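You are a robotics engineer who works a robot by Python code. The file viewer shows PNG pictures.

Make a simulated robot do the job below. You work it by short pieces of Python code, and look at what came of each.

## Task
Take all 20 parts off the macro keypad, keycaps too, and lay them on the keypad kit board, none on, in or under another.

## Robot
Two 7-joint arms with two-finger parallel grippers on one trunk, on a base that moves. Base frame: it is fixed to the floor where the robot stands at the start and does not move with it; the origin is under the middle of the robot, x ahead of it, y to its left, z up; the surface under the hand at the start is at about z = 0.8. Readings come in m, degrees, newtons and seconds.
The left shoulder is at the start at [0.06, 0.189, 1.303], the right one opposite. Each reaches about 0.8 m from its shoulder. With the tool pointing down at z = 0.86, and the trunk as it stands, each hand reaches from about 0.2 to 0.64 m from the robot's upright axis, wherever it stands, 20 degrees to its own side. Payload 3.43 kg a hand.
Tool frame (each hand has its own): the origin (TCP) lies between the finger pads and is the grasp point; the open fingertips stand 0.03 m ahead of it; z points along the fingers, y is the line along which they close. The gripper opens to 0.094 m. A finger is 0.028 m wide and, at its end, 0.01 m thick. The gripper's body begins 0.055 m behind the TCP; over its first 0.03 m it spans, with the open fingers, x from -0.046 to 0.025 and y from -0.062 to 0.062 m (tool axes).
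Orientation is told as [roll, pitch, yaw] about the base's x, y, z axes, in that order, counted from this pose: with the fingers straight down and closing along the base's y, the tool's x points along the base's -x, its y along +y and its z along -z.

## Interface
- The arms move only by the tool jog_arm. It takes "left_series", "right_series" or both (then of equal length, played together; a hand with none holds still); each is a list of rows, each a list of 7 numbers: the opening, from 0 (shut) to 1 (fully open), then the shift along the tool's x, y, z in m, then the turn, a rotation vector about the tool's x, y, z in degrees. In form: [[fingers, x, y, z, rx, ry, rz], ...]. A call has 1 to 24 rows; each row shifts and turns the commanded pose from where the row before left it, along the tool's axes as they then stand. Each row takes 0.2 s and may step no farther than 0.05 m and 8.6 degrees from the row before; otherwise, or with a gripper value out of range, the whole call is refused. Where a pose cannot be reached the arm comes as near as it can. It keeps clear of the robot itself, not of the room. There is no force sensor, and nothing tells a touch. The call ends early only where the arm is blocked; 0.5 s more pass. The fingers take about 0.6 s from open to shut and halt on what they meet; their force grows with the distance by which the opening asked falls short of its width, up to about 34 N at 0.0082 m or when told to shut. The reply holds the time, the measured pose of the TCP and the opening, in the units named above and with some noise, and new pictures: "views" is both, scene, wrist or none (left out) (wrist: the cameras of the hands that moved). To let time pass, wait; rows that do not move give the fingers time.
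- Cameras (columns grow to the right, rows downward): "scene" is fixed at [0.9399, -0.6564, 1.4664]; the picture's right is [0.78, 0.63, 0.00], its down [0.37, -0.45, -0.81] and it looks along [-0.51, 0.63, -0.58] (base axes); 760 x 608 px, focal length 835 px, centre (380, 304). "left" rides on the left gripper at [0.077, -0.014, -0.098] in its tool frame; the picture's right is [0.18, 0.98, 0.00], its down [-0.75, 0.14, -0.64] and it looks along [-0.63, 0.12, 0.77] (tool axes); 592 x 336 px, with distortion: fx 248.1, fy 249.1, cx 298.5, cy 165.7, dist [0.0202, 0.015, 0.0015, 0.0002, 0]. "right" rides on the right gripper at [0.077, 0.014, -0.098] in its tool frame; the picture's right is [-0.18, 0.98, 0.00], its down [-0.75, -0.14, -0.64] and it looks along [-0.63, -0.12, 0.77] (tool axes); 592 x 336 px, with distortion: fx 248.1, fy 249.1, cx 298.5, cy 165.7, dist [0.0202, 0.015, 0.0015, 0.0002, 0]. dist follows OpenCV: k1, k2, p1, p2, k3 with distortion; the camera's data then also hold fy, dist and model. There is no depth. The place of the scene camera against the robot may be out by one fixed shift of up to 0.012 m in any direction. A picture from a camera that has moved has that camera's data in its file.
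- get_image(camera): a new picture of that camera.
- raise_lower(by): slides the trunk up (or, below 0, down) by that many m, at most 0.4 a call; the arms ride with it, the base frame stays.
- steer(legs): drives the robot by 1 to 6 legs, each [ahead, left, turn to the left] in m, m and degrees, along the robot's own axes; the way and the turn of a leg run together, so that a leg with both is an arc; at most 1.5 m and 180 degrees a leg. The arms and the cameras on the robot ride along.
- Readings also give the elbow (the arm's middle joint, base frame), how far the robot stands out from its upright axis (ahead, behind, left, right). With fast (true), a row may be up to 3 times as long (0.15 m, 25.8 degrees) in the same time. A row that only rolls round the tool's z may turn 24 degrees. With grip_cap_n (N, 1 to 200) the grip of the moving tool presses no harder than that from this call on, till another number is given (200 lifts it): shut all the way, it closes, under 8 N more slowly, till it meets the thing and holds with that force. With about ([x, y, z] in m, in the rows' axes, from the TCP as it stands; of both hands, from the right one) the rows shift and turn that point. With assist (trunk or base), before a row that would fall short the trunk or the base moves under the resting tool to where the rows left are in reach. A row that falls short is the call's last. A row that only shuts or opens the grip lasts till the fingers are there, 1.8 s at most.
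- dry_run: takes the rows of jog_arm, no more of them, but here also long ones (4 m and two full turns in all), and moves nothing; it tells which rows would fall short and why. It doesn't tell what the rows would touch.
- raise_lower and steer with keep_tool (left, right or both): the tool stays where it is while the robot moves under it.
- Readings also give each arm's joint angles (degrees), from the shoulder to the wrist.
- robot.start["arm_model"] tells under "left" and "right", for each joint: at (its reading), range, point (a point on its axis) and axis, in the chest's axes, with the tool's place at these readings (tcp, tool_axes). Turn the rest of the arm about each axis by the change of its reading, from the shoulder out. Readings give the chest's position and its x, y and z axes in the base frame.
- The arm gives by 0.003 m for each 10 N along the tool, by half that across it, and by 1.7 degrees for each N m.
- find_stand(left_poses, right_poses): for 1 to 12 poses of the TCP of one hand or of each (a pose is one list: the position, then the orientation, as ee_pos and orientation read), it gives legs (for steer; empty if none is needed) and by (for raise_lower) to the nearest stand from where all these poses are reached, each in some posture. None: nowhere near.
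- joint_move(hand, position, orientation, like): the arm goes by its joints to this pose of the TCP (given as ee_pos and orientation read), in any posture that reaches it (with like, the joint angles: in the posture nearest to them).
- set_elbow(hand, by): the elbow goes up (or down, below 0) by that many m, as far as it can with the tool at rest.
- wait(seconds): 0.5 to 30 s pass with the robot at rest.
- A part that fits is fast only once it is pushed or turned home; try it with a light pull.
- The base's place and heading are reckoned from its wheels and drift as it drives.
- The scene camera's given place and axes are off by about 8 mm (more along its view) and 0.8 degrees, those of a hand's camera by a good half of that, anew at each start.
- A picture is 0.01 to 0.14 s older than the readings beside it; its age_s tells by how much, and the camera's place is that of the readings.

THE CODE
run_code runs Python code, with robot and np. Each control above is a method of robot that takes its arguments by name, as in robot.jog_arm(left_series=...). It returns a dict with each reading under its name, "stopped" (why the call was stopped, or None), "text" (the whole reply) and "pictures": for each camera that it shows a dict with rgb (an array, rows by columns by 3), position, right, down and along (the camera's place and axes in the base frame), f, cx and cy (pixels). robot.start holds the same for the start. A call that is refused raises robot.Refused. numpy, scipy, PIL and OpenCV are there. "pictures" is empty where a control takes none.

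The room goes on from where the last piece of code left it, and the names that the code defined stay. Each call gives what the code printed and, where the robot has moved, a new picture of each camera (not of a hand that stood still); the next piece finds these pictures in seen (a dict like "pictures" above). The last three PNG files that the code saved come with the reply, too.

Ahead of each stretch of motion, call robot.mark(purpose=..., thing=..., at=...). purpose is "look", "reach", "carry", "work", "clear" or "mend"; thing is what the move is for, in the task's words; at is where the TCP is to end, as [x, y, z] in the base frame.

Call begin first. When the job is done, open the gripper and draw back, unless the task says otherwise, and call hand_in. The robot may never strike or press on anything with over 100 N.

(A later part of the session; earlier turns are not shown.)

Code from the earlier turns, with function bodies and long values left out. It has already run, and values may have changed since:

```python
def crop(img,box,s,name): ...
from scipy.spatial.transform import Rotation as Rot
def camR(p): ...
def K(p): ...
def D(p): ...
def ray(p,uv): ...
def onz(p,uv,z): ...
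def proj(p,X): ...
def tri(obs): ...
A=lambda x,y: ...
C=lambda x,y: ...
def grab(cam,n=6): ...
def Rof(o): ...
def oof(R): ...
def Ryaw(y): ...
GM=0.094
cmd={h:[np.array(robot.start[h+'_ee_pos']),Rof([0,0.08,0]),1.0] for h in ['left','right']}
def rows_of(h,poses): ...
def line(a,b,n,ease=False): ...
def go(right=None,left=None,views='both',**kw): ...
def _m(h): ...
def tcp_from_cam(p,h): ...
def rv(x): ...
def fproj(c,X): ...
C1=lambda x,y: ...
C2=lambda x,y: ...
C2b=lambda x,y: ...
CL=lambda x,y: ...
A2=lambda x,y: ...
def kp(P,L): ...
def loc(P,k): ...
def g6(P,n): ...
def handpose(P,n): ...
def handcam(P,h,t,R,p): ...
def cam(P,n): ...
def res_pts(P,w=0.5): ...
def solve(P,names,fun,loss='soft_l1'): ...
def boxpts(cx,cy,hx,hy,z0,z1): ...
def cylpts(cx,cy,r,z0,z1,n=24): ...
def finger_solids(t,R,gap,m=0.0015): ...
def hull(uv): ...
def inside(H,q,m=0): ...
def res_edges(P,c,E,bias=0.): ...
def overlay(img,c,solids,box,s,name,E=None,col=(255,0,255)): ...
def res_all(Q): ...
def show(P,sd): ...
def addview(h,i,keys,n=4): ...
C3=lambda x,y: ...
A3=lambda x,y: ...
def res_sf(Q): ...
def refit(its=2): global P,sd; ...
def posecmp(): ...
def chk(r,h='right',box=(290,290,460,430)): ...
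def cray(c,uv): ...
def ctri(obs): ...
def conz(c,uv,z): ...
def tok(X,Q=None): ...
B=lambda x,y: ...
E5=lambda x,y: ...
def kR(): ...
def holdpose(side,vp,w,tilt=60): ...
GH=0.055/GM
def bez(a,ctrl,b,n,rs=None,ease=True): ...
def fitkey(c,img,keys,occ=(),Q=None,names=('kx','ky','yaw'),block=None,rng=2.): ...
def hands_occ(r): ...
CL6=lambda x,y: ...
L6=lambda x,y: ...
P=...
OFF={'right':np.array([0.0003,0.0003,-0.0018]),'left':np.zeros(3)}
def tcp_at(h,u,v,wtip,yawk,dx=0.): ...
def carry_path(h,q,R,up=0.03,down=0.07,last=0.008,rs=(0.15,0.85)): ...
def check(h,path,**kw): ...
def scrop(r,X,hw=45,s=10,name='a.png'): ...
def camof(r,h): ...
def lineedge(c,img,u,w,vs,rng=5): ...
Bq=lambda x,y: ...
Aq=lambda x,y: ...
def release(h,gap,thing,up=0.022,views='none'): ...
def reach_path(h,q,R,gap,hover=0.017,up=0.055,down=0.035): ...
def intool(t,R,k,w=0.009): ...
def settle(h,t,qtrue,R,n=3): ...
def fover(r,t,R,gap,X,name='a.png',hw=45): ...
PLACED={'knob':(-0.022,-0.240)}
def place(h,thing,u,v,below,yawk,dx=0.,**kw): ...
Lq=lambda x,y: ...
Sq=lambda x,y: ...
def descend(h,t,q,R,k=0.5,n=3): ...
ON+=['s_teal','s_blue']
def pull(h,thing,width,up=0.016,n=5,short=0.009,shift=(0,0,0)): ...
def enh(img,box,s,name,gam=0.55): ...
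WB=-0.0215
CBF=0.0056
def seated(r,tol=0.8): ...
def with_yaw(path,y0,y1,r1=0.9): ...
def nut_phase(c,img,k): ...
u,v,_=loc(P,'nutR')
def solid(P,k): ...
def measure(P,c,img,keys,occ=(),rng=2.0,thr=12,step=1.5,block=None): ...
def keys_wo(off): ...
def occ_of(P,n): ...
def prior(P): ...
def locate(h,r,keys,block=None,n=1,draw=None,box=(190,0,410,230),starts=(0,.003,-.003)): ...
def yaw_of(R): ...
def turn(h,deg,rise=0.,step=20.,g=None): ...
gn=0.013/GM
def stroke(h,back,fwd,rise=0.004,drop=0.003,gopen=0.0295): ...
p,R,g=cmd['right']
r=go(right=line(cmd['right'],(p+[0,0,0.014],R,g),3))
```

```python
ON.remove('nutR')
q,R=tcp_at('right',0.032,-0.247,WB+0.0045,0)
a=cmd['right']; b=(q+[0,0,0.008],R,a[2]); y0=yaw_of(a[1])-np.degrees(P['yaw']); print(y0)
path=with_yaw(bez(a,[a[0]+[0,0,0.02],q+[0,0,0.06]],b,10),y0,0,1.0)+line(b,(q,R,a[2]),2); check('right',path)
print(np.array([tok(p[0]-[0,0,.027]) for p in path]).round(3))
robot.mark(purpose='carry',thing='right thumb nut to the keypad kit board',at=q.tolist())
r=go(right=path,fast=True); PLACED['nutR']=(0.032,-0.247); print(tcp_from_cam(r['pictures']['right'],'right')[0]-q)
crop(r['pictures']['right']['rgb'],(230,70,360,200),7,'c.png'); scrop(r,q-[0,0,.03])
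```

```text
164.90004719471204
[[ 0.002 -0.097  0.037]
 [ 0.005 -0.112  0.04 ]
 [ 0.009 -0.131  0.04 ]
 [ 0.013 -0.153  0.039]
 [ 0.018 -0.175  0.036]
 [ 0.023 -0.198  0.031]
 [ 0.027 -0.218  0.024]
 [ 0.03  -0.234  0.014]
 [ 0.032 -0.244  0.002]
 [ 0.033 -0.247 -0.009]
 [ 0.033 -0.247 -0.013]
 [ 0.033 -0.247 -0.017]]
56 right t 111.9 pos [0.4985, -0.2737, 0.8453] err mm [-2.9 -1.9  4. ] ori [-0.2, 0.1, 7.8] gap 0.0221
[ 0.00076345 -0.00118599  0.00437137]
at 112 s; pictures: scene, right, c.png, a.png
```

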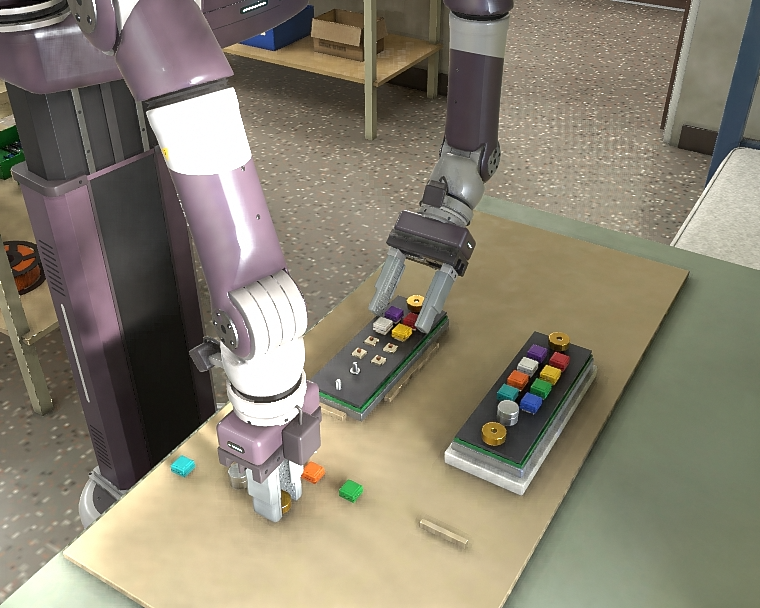

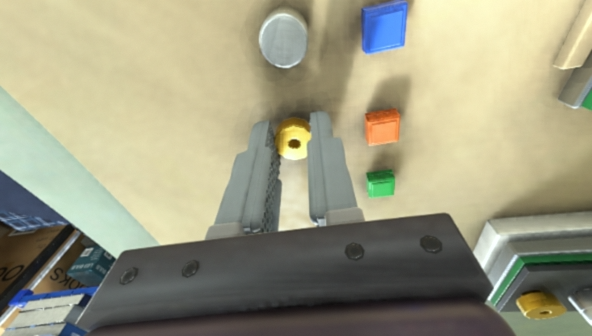

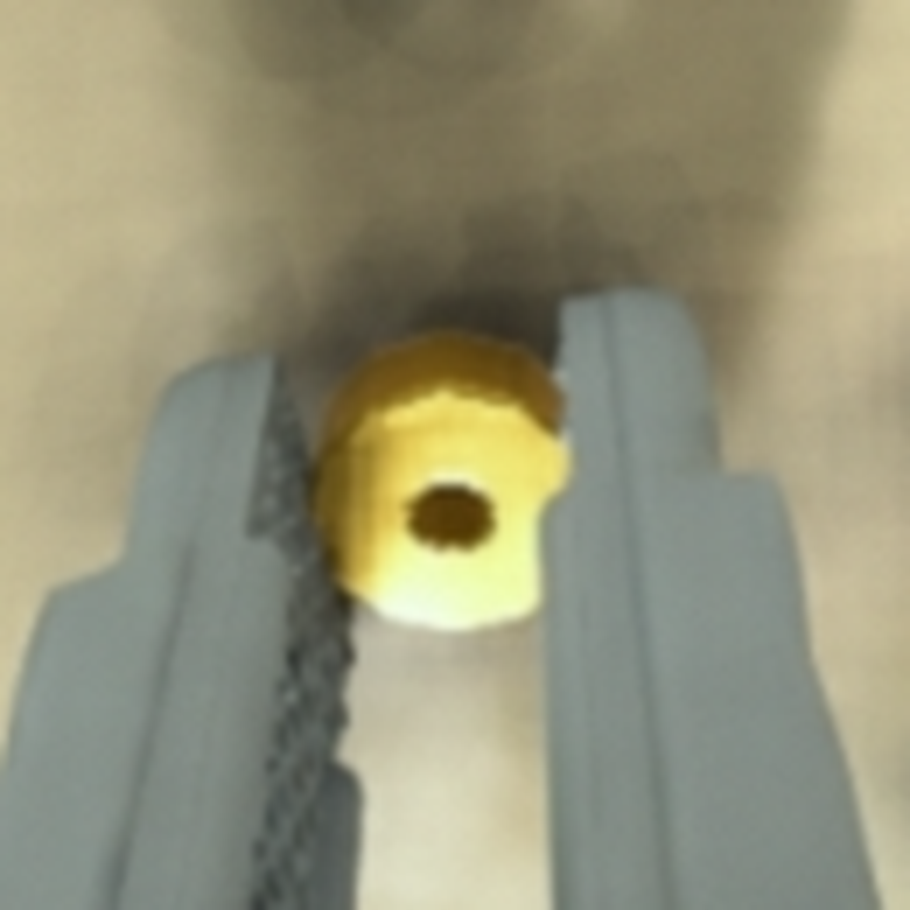

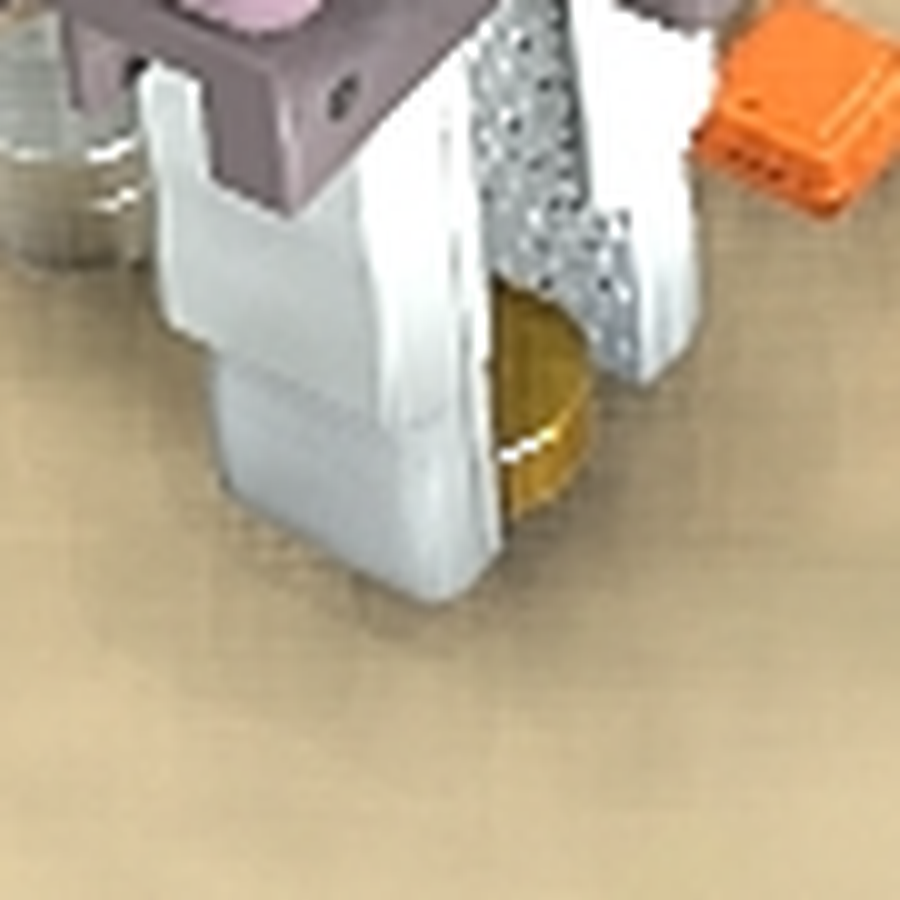

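```python
cmd_r=cmd['right']
p,R,g=cmd['right']; go_=0.030/GM; p1=p-[0,0,0.001]
robot.mark(purpose='clear',thing='right thumb nut',at=(p+[0,0,0.024]).tolist())
pl,Rl_,gl=cmd['left']
r=go(right=[(p1,R,g),(p1,R,go_),(p1+[0,0,.008],R,go_),(p+[0,0,.024],R,go_)],left=[(pl+[0,0,.003],Rl_,gl),(pl+[0,0,.008],Rl_,gl),(pl+[0,0,.017],Rl_,gl),(pl+[0,0,.030],Rl_,gl)])
scrop(r,p-[0,0,.03],name='a.png')
hpR,hRR=holdpose(-1,-0.030,0.0022,50); hpR=hpR+OFF['right']
pre=(hpR+[0,0,0.016],hRR,GH)
rp=bez(cmd['right'],[cmd['right'][0]+[0,0,0.06],pre[0]+kR()@[0,-0.02,0.035]],pre,17)
OFF['left']=np.array([-0.0008,-0.0006,-0.0003])
u,v,_=loc(P,'yellow'); q,R=tcp_at('left',u,v,0.0106,-45,0.0102)
lp=bez(cmd['left'],[cmd['left'][0]+[0,0,0.03],q+[0,0,0.04]],(q+[0,0,0.014],R,0.030/GM),17)
print(np.degrees(Rot.from_matrix(cmd['left'][1].T@R).magnitude())/17,np.degrees(Rot.from_matrix(cmd['right'][1].T@hRR).magnitude())/17)
print(robot.dry_run(right_series=rows_of('right',rp+[(hpR-[0,0,.006],hRR,GH)]),left_series=rows_of('left',lp+[(q,R,.3)]))['text'])
def lowest(path):
    out=[]
    for p,R,g in path:
        X=np.array([tok(p+R@[sx*.014,sy*(g*GM/2+d),.03]) for sx in(-1,1) for sy in(-1,1) for d in(0,.01)]); out.append(np.r_[X[np.argmin(X[:,2])],tok(p+R@[.077,0,-.098])])
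    return (np.array(out)*1e3).round(0)
print(np.c_[lowest(rp),lowest(lp)])
```

```text
57 right t 113.7 pos [0.4999, -0.2725, 0.8679] err mm [-1.5 -0.7  2.6] ori [0.0, 0.0, 7.9] gap 0.0301
57 left t 113.7 pos [0.4251, 0.0302, 0.8876] err mm [-0.3 -0.5  0. ] ori [-0.3, 49.8, 97.8] gap 0.0552
8.19551798166203 5.8993285374566184
every row is in reach
[[  43. -271.   10.  -40. -243.  142.  -37.   55.   26.   -5.   86.  181.]
 [  39. -267.   17.  -37. -237.  154.  -35.   59.   27.   -9.   83.  184.]
 [  33. -259.   24.  -34. -227.  165.  -32.   63.   28.  -14.   81.  187.]
 [  28. -247.   29.  -31. -215.  174.  -28.   66.   30.  -18.   78.  190.]
 [  22. -232.   32.  -28. -201.  181.  -22.   67.   32.  -21.   75.  193.]
 [  15. -216.   35.  -25. -186.  187.  -16.   67.   34.  -24.   72.  194.]
 [   9. -197.   36.  -23. -170.  191.   -9.   65.   35.  -27.   68.  194.]
 [   2. -178.   37.  -21. -154.  193.   -2.   63.   35.  -29.   65.  193.]
 [  -4. -159.   36.  -18. -139.  195.    5.   59.   35.  -31.   63.  191.]
 [ -10. -139.   35.  -16. -124.  195.   13.   55.   34.  -33.   61.  188.]
 [ -16. -119.   34.  -14. -111.  194.   20.   51.   33.  -34.   60.  183.]
 [ -21. -100.   31.  -11.  -98.  192.   26.   47.   31.  -35.   60.  178.]
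 [ -26.  -83.   29.   -9.  -88.  189.   32.   43.   30.  -35.   61.  173.]
 [ -30.  -66.   26.   -7.  -79.  184.   37.   39.   28.  -36.   64.  167.]
 [ -33.  -52.   22.   -4.  -73.  179.   41.   35.   26.  -36.   67.  162.]
 [ -36.  -40.   19.   -2.  -70.  173.   45.   32.   25.  -36.   71.  157.]
 [  28.  -30.   15.    1.  -70.  167.   19.    0.   24.  -35.   75.  152.]]
at 114 s; pictures: scene, right, left, a.png
```

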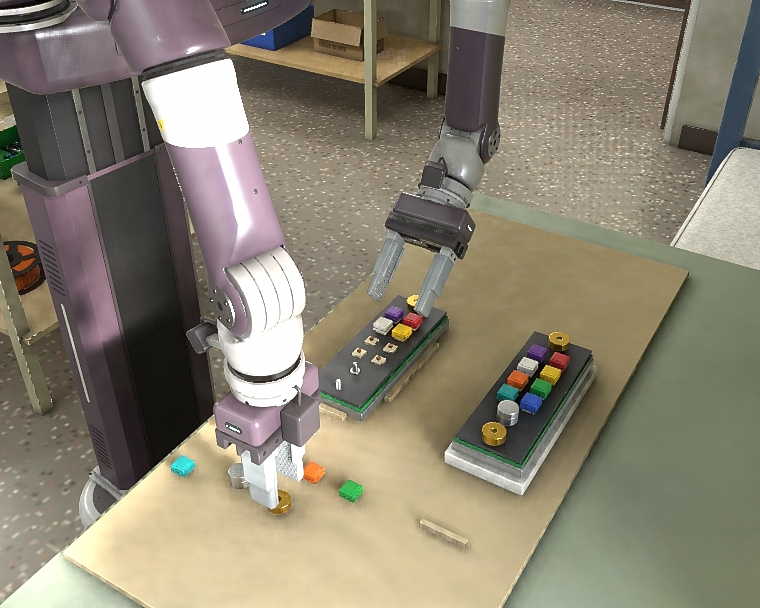

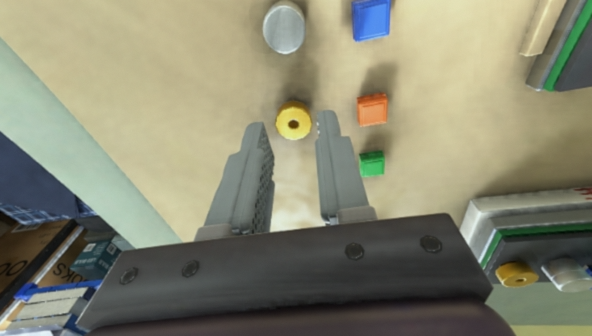

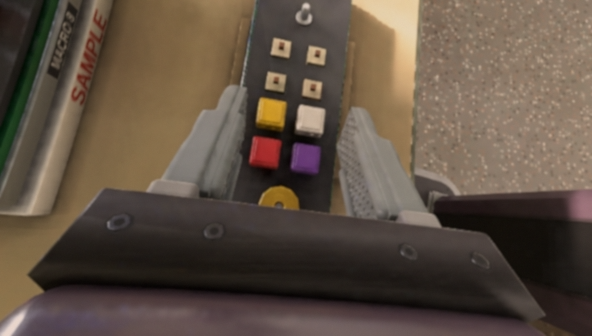

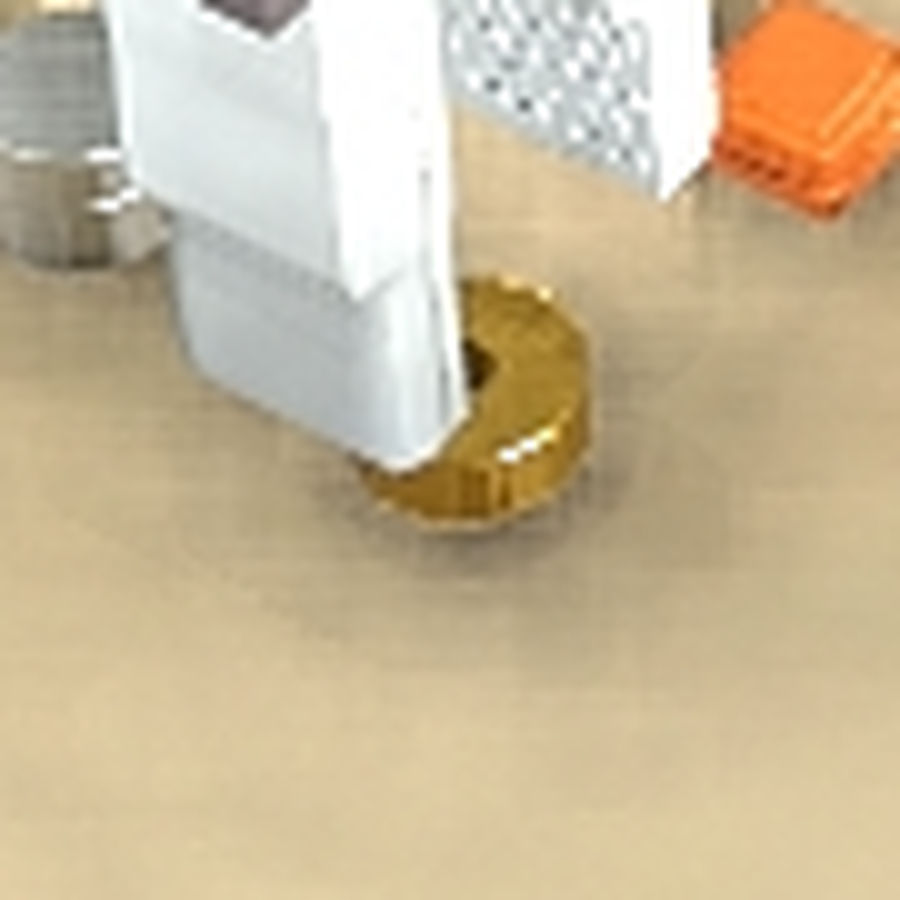

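```python
robot.mark(purpose='reach',thing='yellow keycap (the right hand goes to hold the keypad)',at=q.tolist())
r=go(right=rp,left=lp); print(r['left_joint angles'],r['right_joint angles'])
tR,RR,c=locate('right',r,ON,n=2,draw='c.png')
t,R_,c=locate('left',r,ON,n=2,draw='b.png'); print('in tool',intool(t,R_,'yellow'))
crop(r['pictures']['scene']['rgb'],(230,180,500,430),4,'a.png')
```

```text
58 right t 118.3 pos [0.4415, -0.0767, 0.88] err mm [-0.1 -1.3  3.7] ori [-0.2, 50.1, -82.0] gap 0.0551
58 left t 118.3 pos [0.4531, -0.0083, 0.8866] err mm [1.6 0.  0.7] ori [0.0, -0.2, -37.1] gap 0.0296
[-26.7, 72.5, 10.8, 77.6, 0.0, 18.8, -10.4] [5.9, 78.8, 24.2, 62.7, 65.5, 54.8, 17.0]
right edges 100 good 98 rms 0.22 true-cmd mm (u,v,w) [-0.2 -0.2  3. ] rot [0.03 0.18 0.15] tip [  0.4 -21.3  28.4]
left edges 426 good 360 rms 0.37 true-cmd mm (u,v,w) [-0.3  0.6  0.2] rot [-0.07 -0.98  0.16] tip [19.9 21.4 24.5]
in tool [ 9.9  0.4 45.4]
at 118 s; pictures: scene, right, left, c.png, b.png, a.png
```

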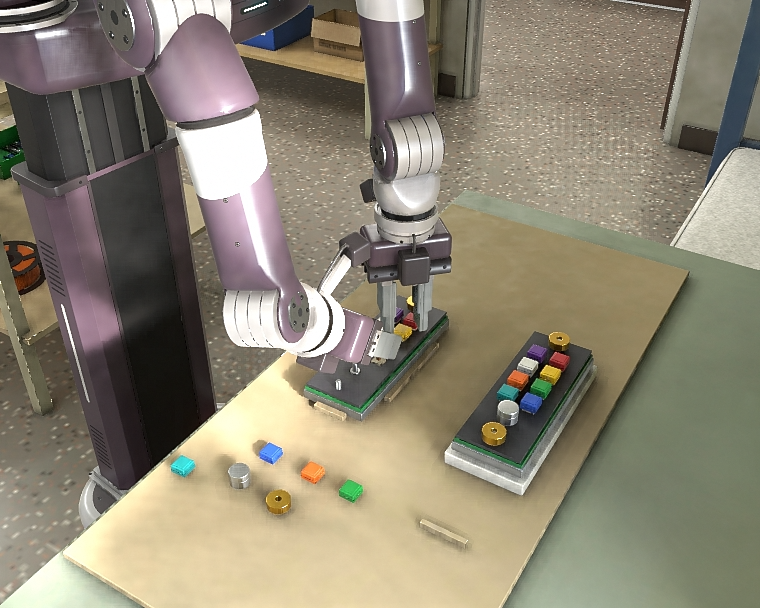

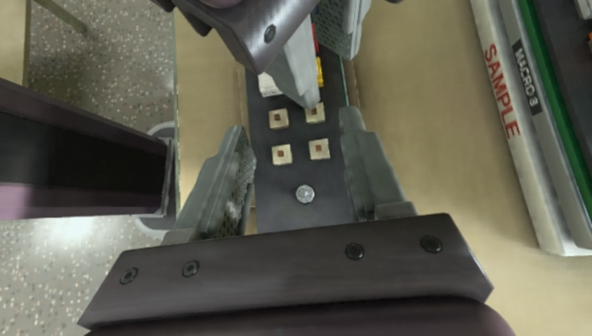

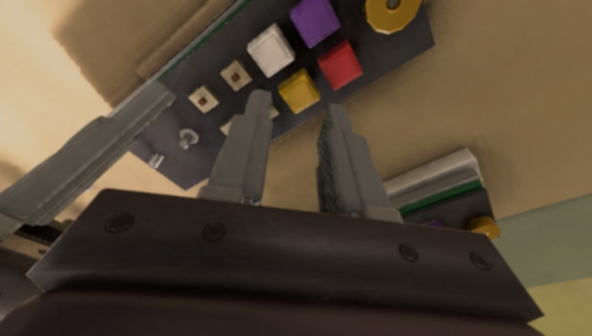

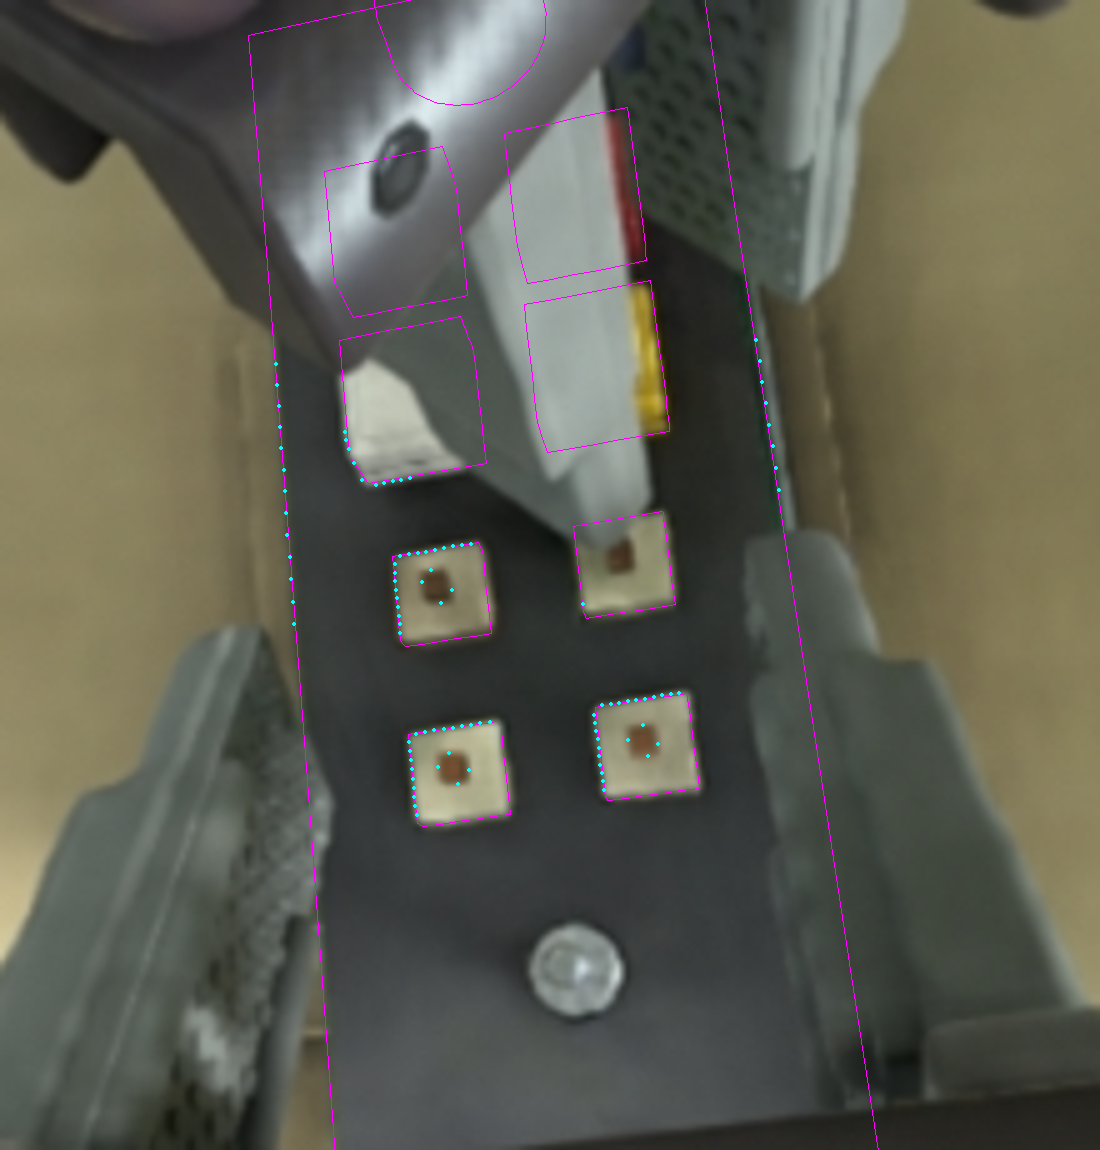

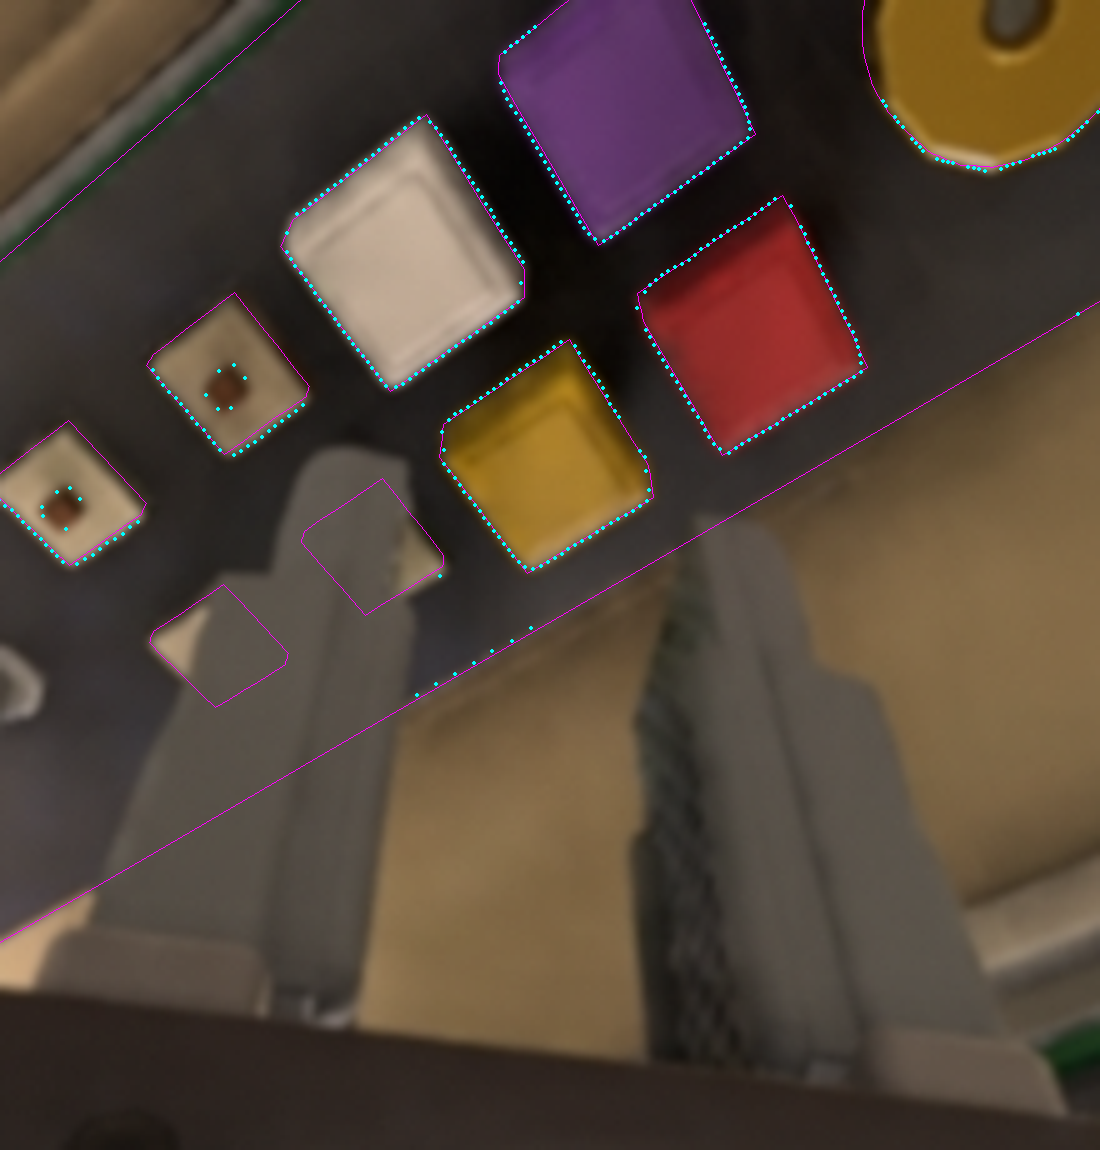

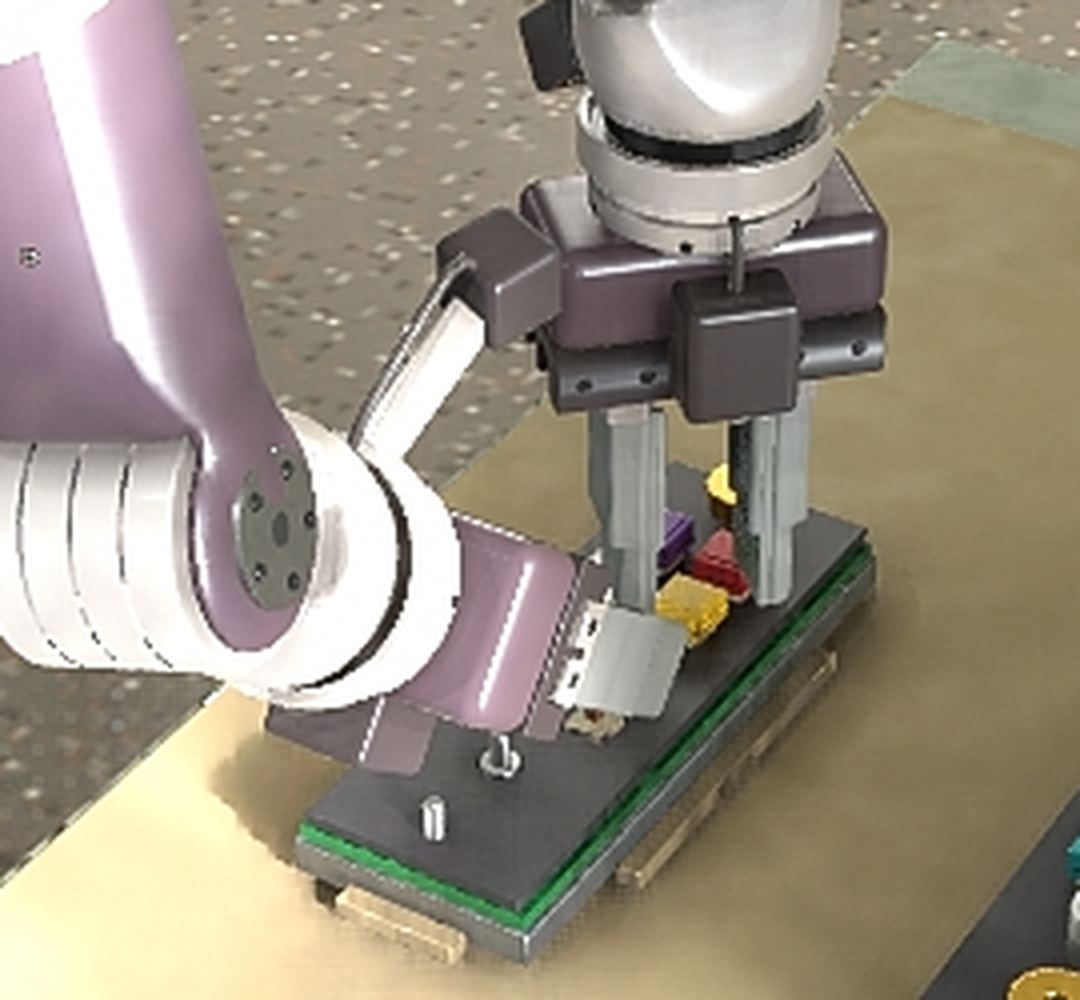

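```python
cR=handcam(P,'right',tR,RR,r['pictures']['right'])
fs=[t+np.array(boxpts(0,s*(0.0296/2+.005),.0137,.005,.008,.03))@R_.T for s in(-1,1)]
overlay(grab('right',3)[0]['rgb'],cR,fs,(260,0,390,130),8,'c.png')
fover(r,t,R_,0.0296,kp(P,[u,v,0.02]),hw=35)
```

```text
at 118 s; pictures: c.png, a.png
```

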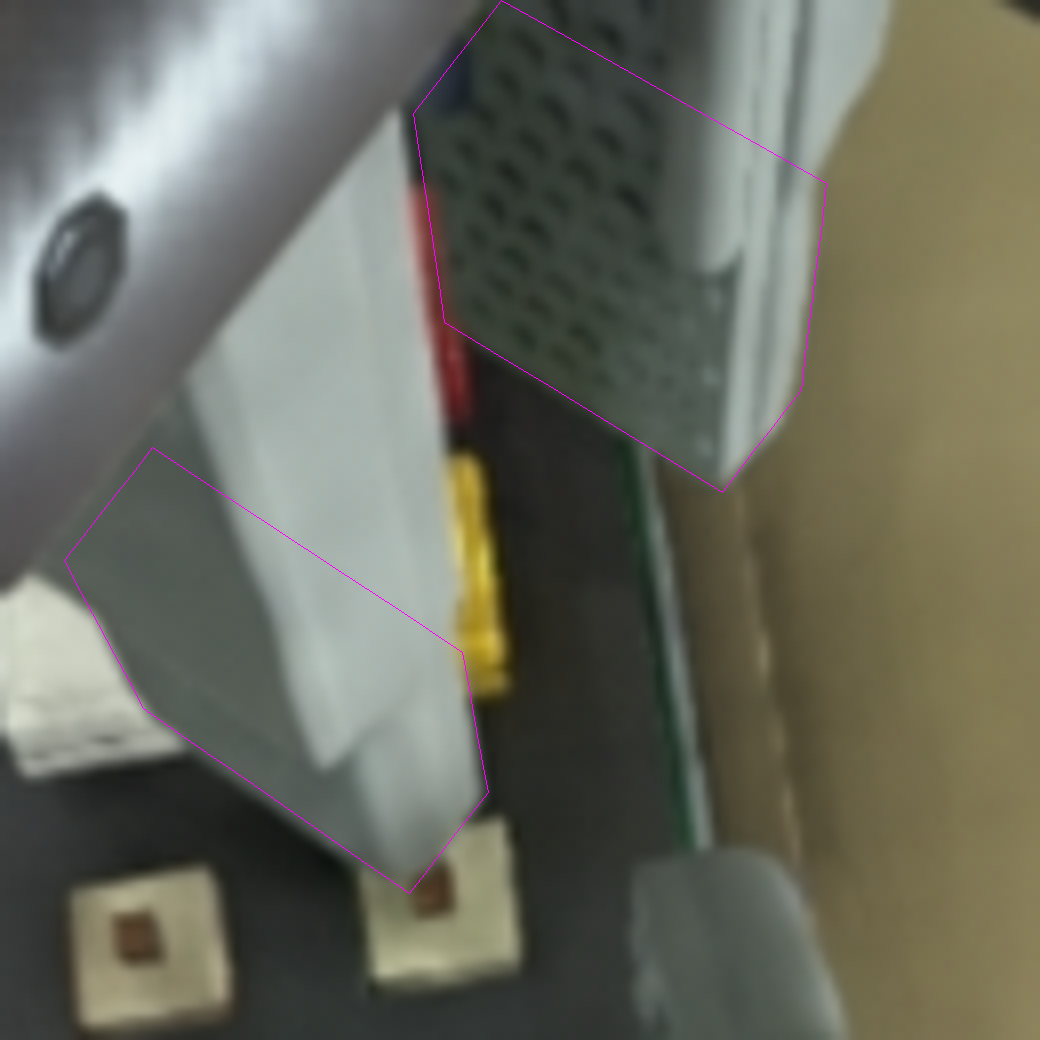

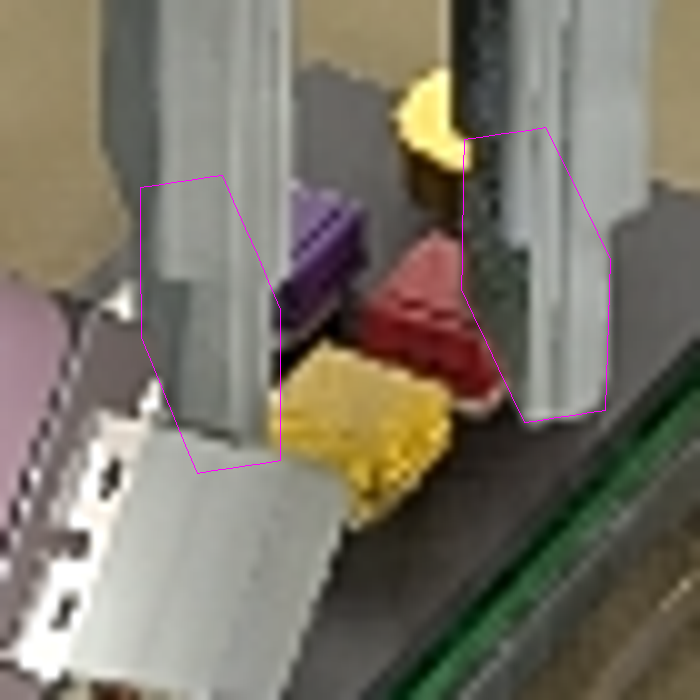

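```python
hpR,hRR=holdpose(-1,-0.030,0.0022,49); hpR=hpR+OFF['right']-[0,0,0.0055]
rp=line(cmd['right'],(hpR+[0,0,0.008],hRR,GH),2)+[(hpR+[0,0,0.004],hRR,GH),(hpR,hRR,GH)]
lp=line(cmd['left'],(q-[0,0,0.0003],R,cmd['left'][2]),3)
r=go(right=rp,left=lp)
tR,RR,c=locate('right',r,ON,starts=(0.,))
t,R_,c=locate('left',r,ON,starts=(0.,)); it=intool(t,R_,'yellow'); print('in tool',it); wt=tok(t+0.03*R_[:,2])[2]
assert abs(it[1])<1.5 and 8<it[0]<11.5 and it[2]<32.8
r=pull('left','yellow keycap',0.022,up=0.014); print(r['right_ee_pos'])
crop(r['pictures']['left']['rgb'],(190,0,410,220),4,'c.png'); crop(grab('right',2)[0]['rgb'],(220,0,400,180),5,'b.png')
```

```text
59 right t 119.9 pos [0.4408, -0.0753, 0.8635] err mm [-0.7 -0.4  8.4] ori [0.0, 49.8, -81.8] gap 0.0551
59 left t 119.9 pos [0.4514, -0.0071, 0.8727] err mm [-0.1  1.2  1.1] ori [0.0, -0.2, -37.1] gap 0.0296
right edges 100 good 95 rms 0.23 true-cmd mm (u,v,w) [ 0.4 -0.9  8.6] rot [0.8  0.22 0.29] tip [  0.8 -21.5  12.7]
left edges 462 good 386 rms 0.37 true-cmd mm (u,v,w) [0.5 0.8 0.8] rot [-0.25 -1.08  0.06] tip [20.7 21.5 10.8]
in tool [10.3 -0.2 31.7]
60 left t 121.9 pos [0.4514, -0.0075, 0.8856] err mm [-0.1  0.8 -0. ] ori [0.0, -0.2, -37.1] gap 0.0237
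[0.441, -0.0755, 0.8635]
at 122 s; pictures: scene, right, left, c.png, b.png
```

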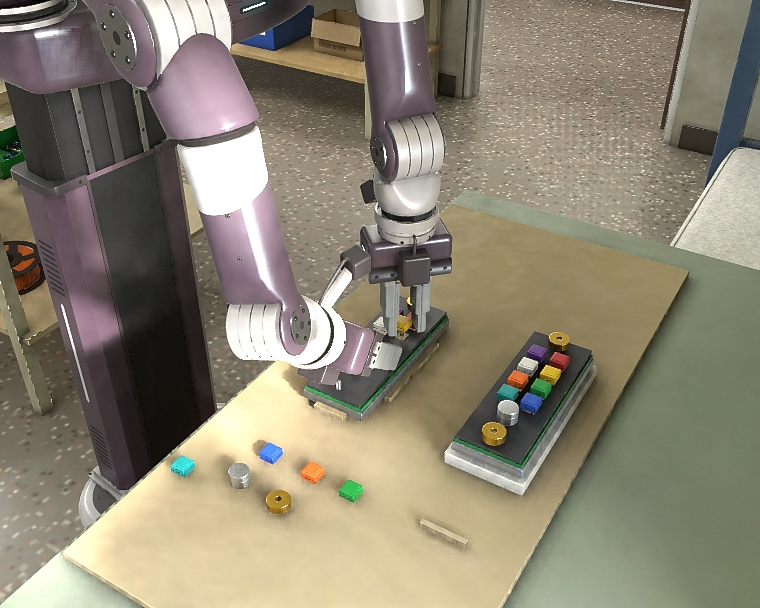

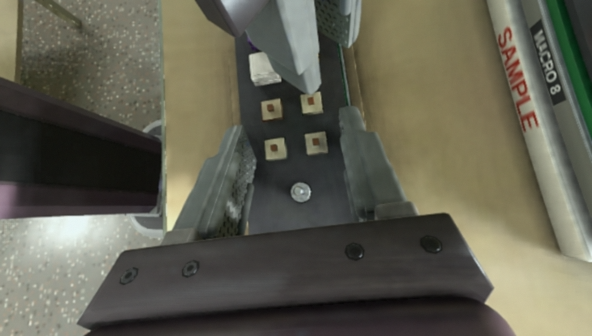

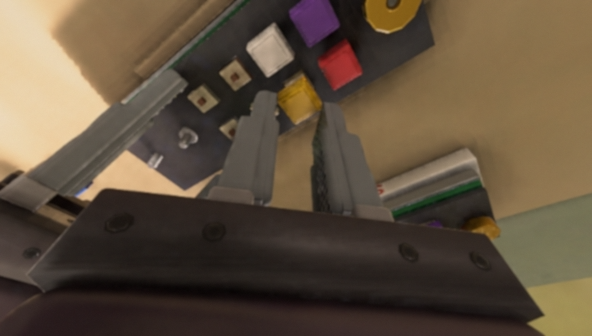

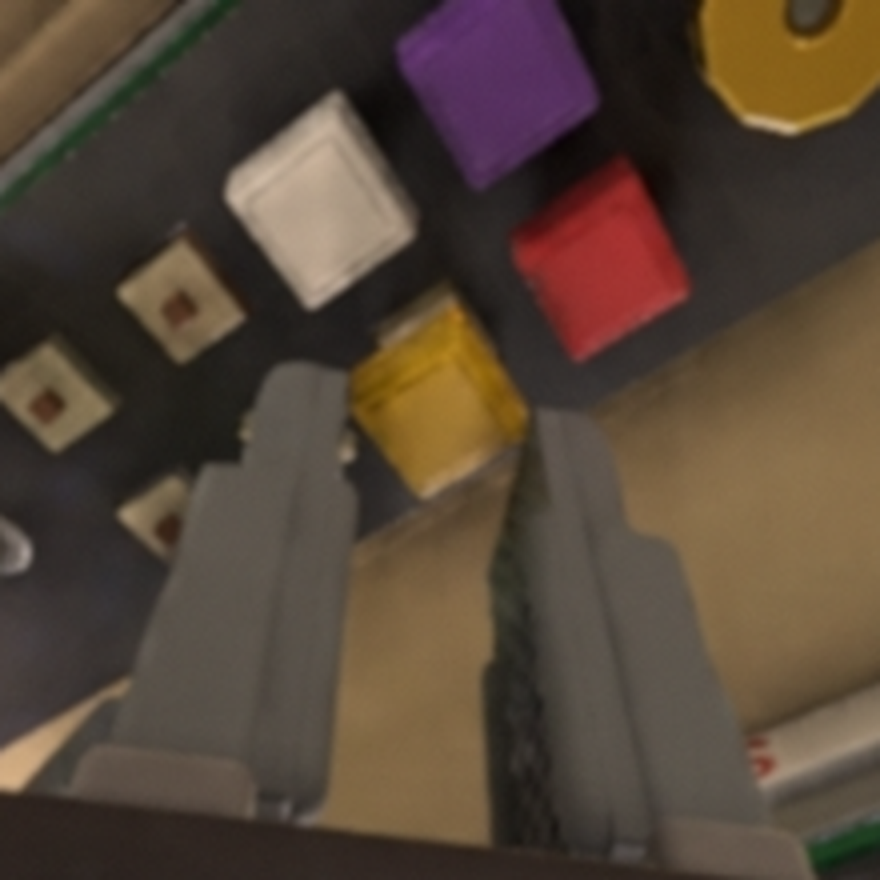

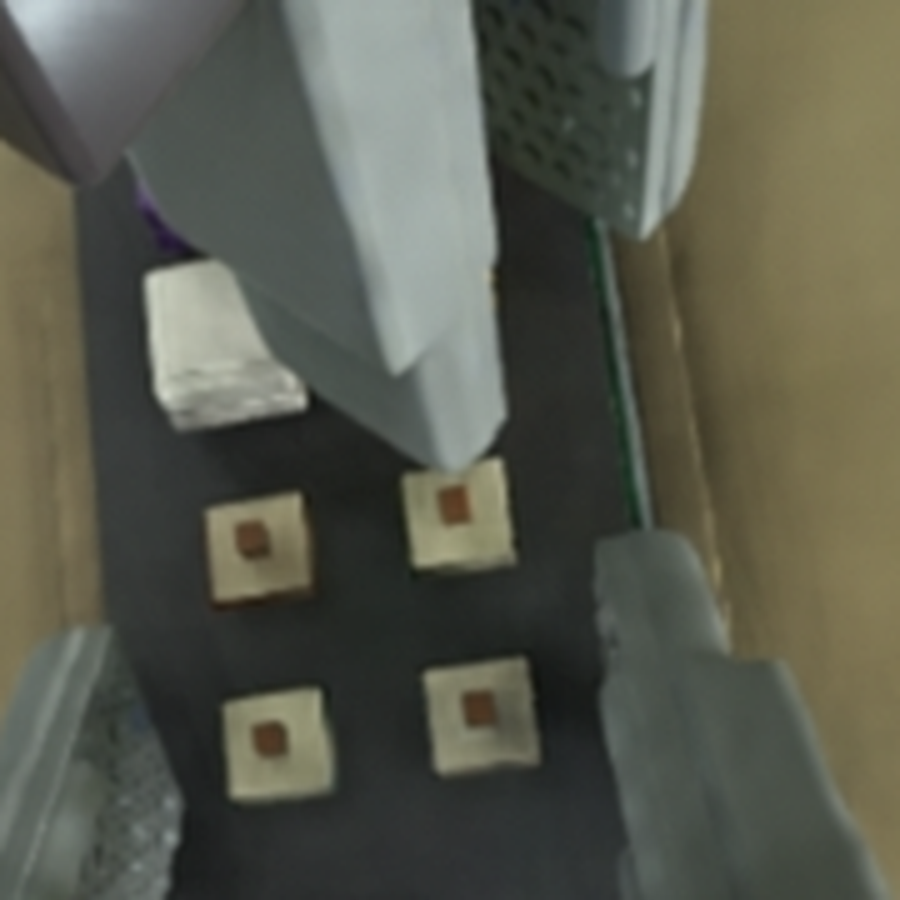

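```python
print([(tok(conz(cam(P,0),uv,P['kz']-0.010))*1e3).round(0) for uv in[(445,454),(523,486),(598,362)]])
OFF['left']=np.array([-0.0004,-0.0007,-0.0008]); ON.remove('yellow'); ON.append('s_yellow')
r=place('left','yellow keycap',-0.064,0.195,wt-CBF-0.0005,-45,0.0103)
r=release('left',0.030,'yellow keycap')
u,v,_=loc(P,'white'); q,R=tcp_at('left',u,v+0.0005,0.0085,-90)
path=reach_path('left',q,R,0.023,hover=0.015,down=0.045); path+=line(path[-1],(q,R,path[-1][2]),2); check('left',path)
print(lowest(path)[:,:3])
robot.mark(purpose='reach',thing='white keycap',at=q.tolist())
r=go(left=path)
t,R_,c=locate('left',r,ON,n=2,draw='c.png',starts=(0.,)); it=intool(t,R_,'white'); print('in tool',it); wt=tok(t+0.03*R_[:,2])[2]
```

```text
[array([ 144., -106.,  -10.]), array([ 231., -104.,  -10.]), array([229., 122., -10.])]
61 left t 124.0 pos [0.3526, 0.1455, 0.8457] err mm [ 0.3 -0.   1.6] ori [0.0, -0.2, -37.0] gap 0.0237
62 left t 125.6 pos [0.3528, 0.1455, 0.8659] err mm [ 0.5 -0.  -0.2] ori [0.4, -0.2, -36.9] gap 0.0296
[[-58. 161.  22.]
 [-55. 140.  38.]
 [-48. 110.  48.]
 [-40.  77.  52.]
 [-33.  46.  49.]
 [-28.  23.  39.]
 [-25.  15.  23.]
 [-25.  15.  15.]
 [-25.  15.   8.]]
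63 left t 127.7 pos [0.4169, -0.0062, 0.8707] err mm [-0.3 -0.7  1.4] ori [0.3, 0.1, -81.8] gap 0.0238
left edges 309 good 243 rms 0.46 true-cmd mm (u,v,w) [-0.  -0.   1.1] rot [ 0.01 -0.74  0.26] tip [-13.5  28.5   8.8]
in tool [ 0.2  0.1 29.8]
at 128 s; pictures: scene, left, c.png
```

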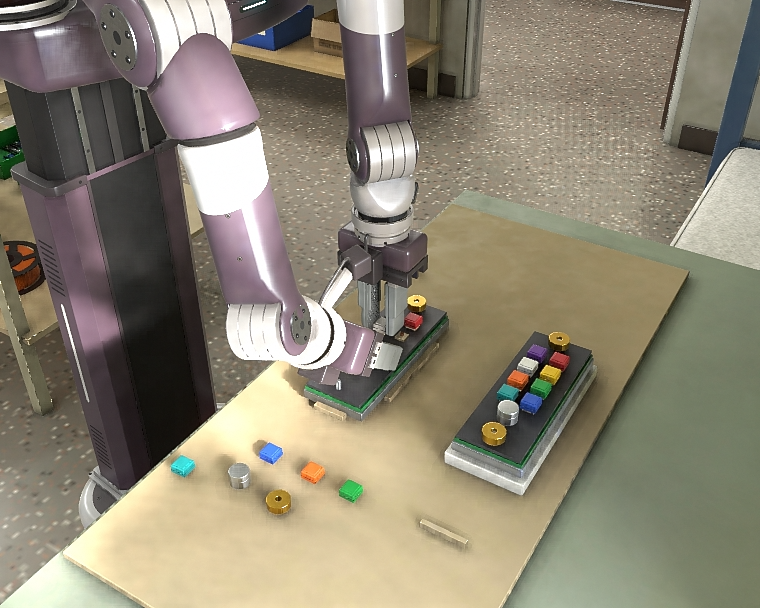

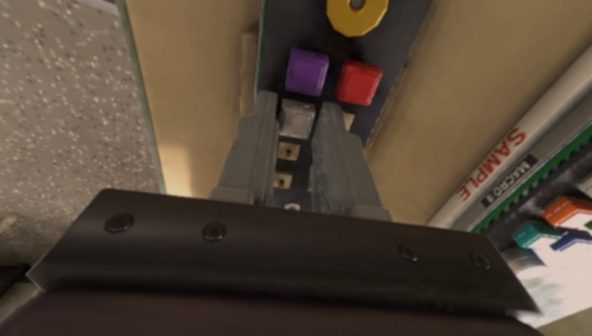

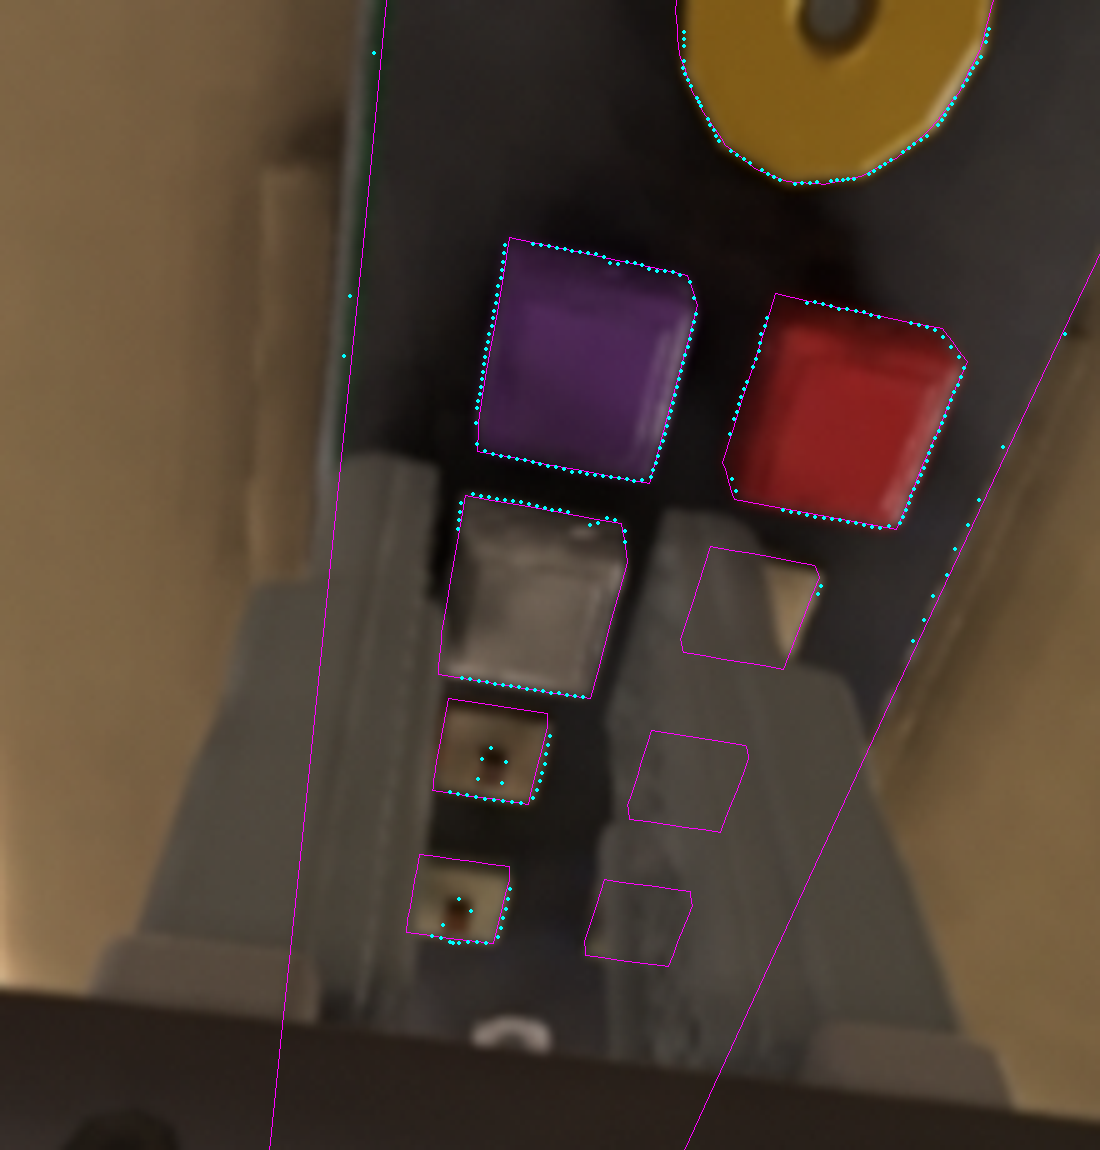

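```python
def came_off(h,r,gap):
    dz=(r[h+'_ee_pos'][2]-cmd[h][0][2])+OFF[h][2]
    return abs(r[h+'_finger_gap']-gap)<0.0016 and dz>-0.003
r=pull('left','white keycap',0.018,up=0.014); crop(r['pictures']['left']['rgb'],(190,0,410,220),4,'b.png')
t,R_,c=locate('left',r,[k for k in ON if k!='white'],ON,starts=(0.,))
assert came_off('left',r,0.017) and (t-cmd['left'][0])[2]>-0.002
ON.remove('white'); ON.append('s_white')
r=place('left','white keycap',-0.018,0.195,wt-CBF-0.0003,-90,0.0002); crop(r['pictures']['left']['rgb'],(0,0,592,336),2,'a.png')
r=release('left',0.024,'white keycap')
u,v,_=loc(P,'red'); q,R=tcp_at('left',u,v,0.0106,-45,0.0102)
path=reach_path('left',q,R,0.030,hover=0.014,down=0.045); path+=line(path[-1],(q,R,path[-1][2]),2); check('left',path)
print(lowest(path)[:,:3])
```

```text
64 left t 129.8 pos [0.4162, -0.0049, 0.8846] err mm [-1.   0.6  1.3] ori [0.3, 0.1, -81.8] gap 0.0171
left edges 250 good 188 rms 0.5 true-cmd mm (u,v,w) [-0.7 -0.1 -0.3] rot [ 0.18 -1.93  0.3 ] tip [-13.6  28.4  21.4]
65 left t 132.0 pos [0.3902, 0.1595, 0.8439] err mm [0.5 1.6 1.7] ori [0.2, 0.0, -81.8] gap 0.0171
66 left t 133.8 pos [0.3898, 0.1573, 0.8654] err mm [ 0.1 -0.6  1.2] ori [0.2, 0.0, -81.9] gap 0.0238
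[[-28. 174.  19.]
 [-21. 153.  36.]
 [-12. 123.  47.]
 [ -1.  90.  52.]
 [  9.  59.  49.]
 [ 17.  35.  39.]
 [ 19.  27.  24.]
 [ 19.  27.  17.]
 [ 19.  27.  10.]]
at 134 s; pictures: scene, left, b.png, a.png
```

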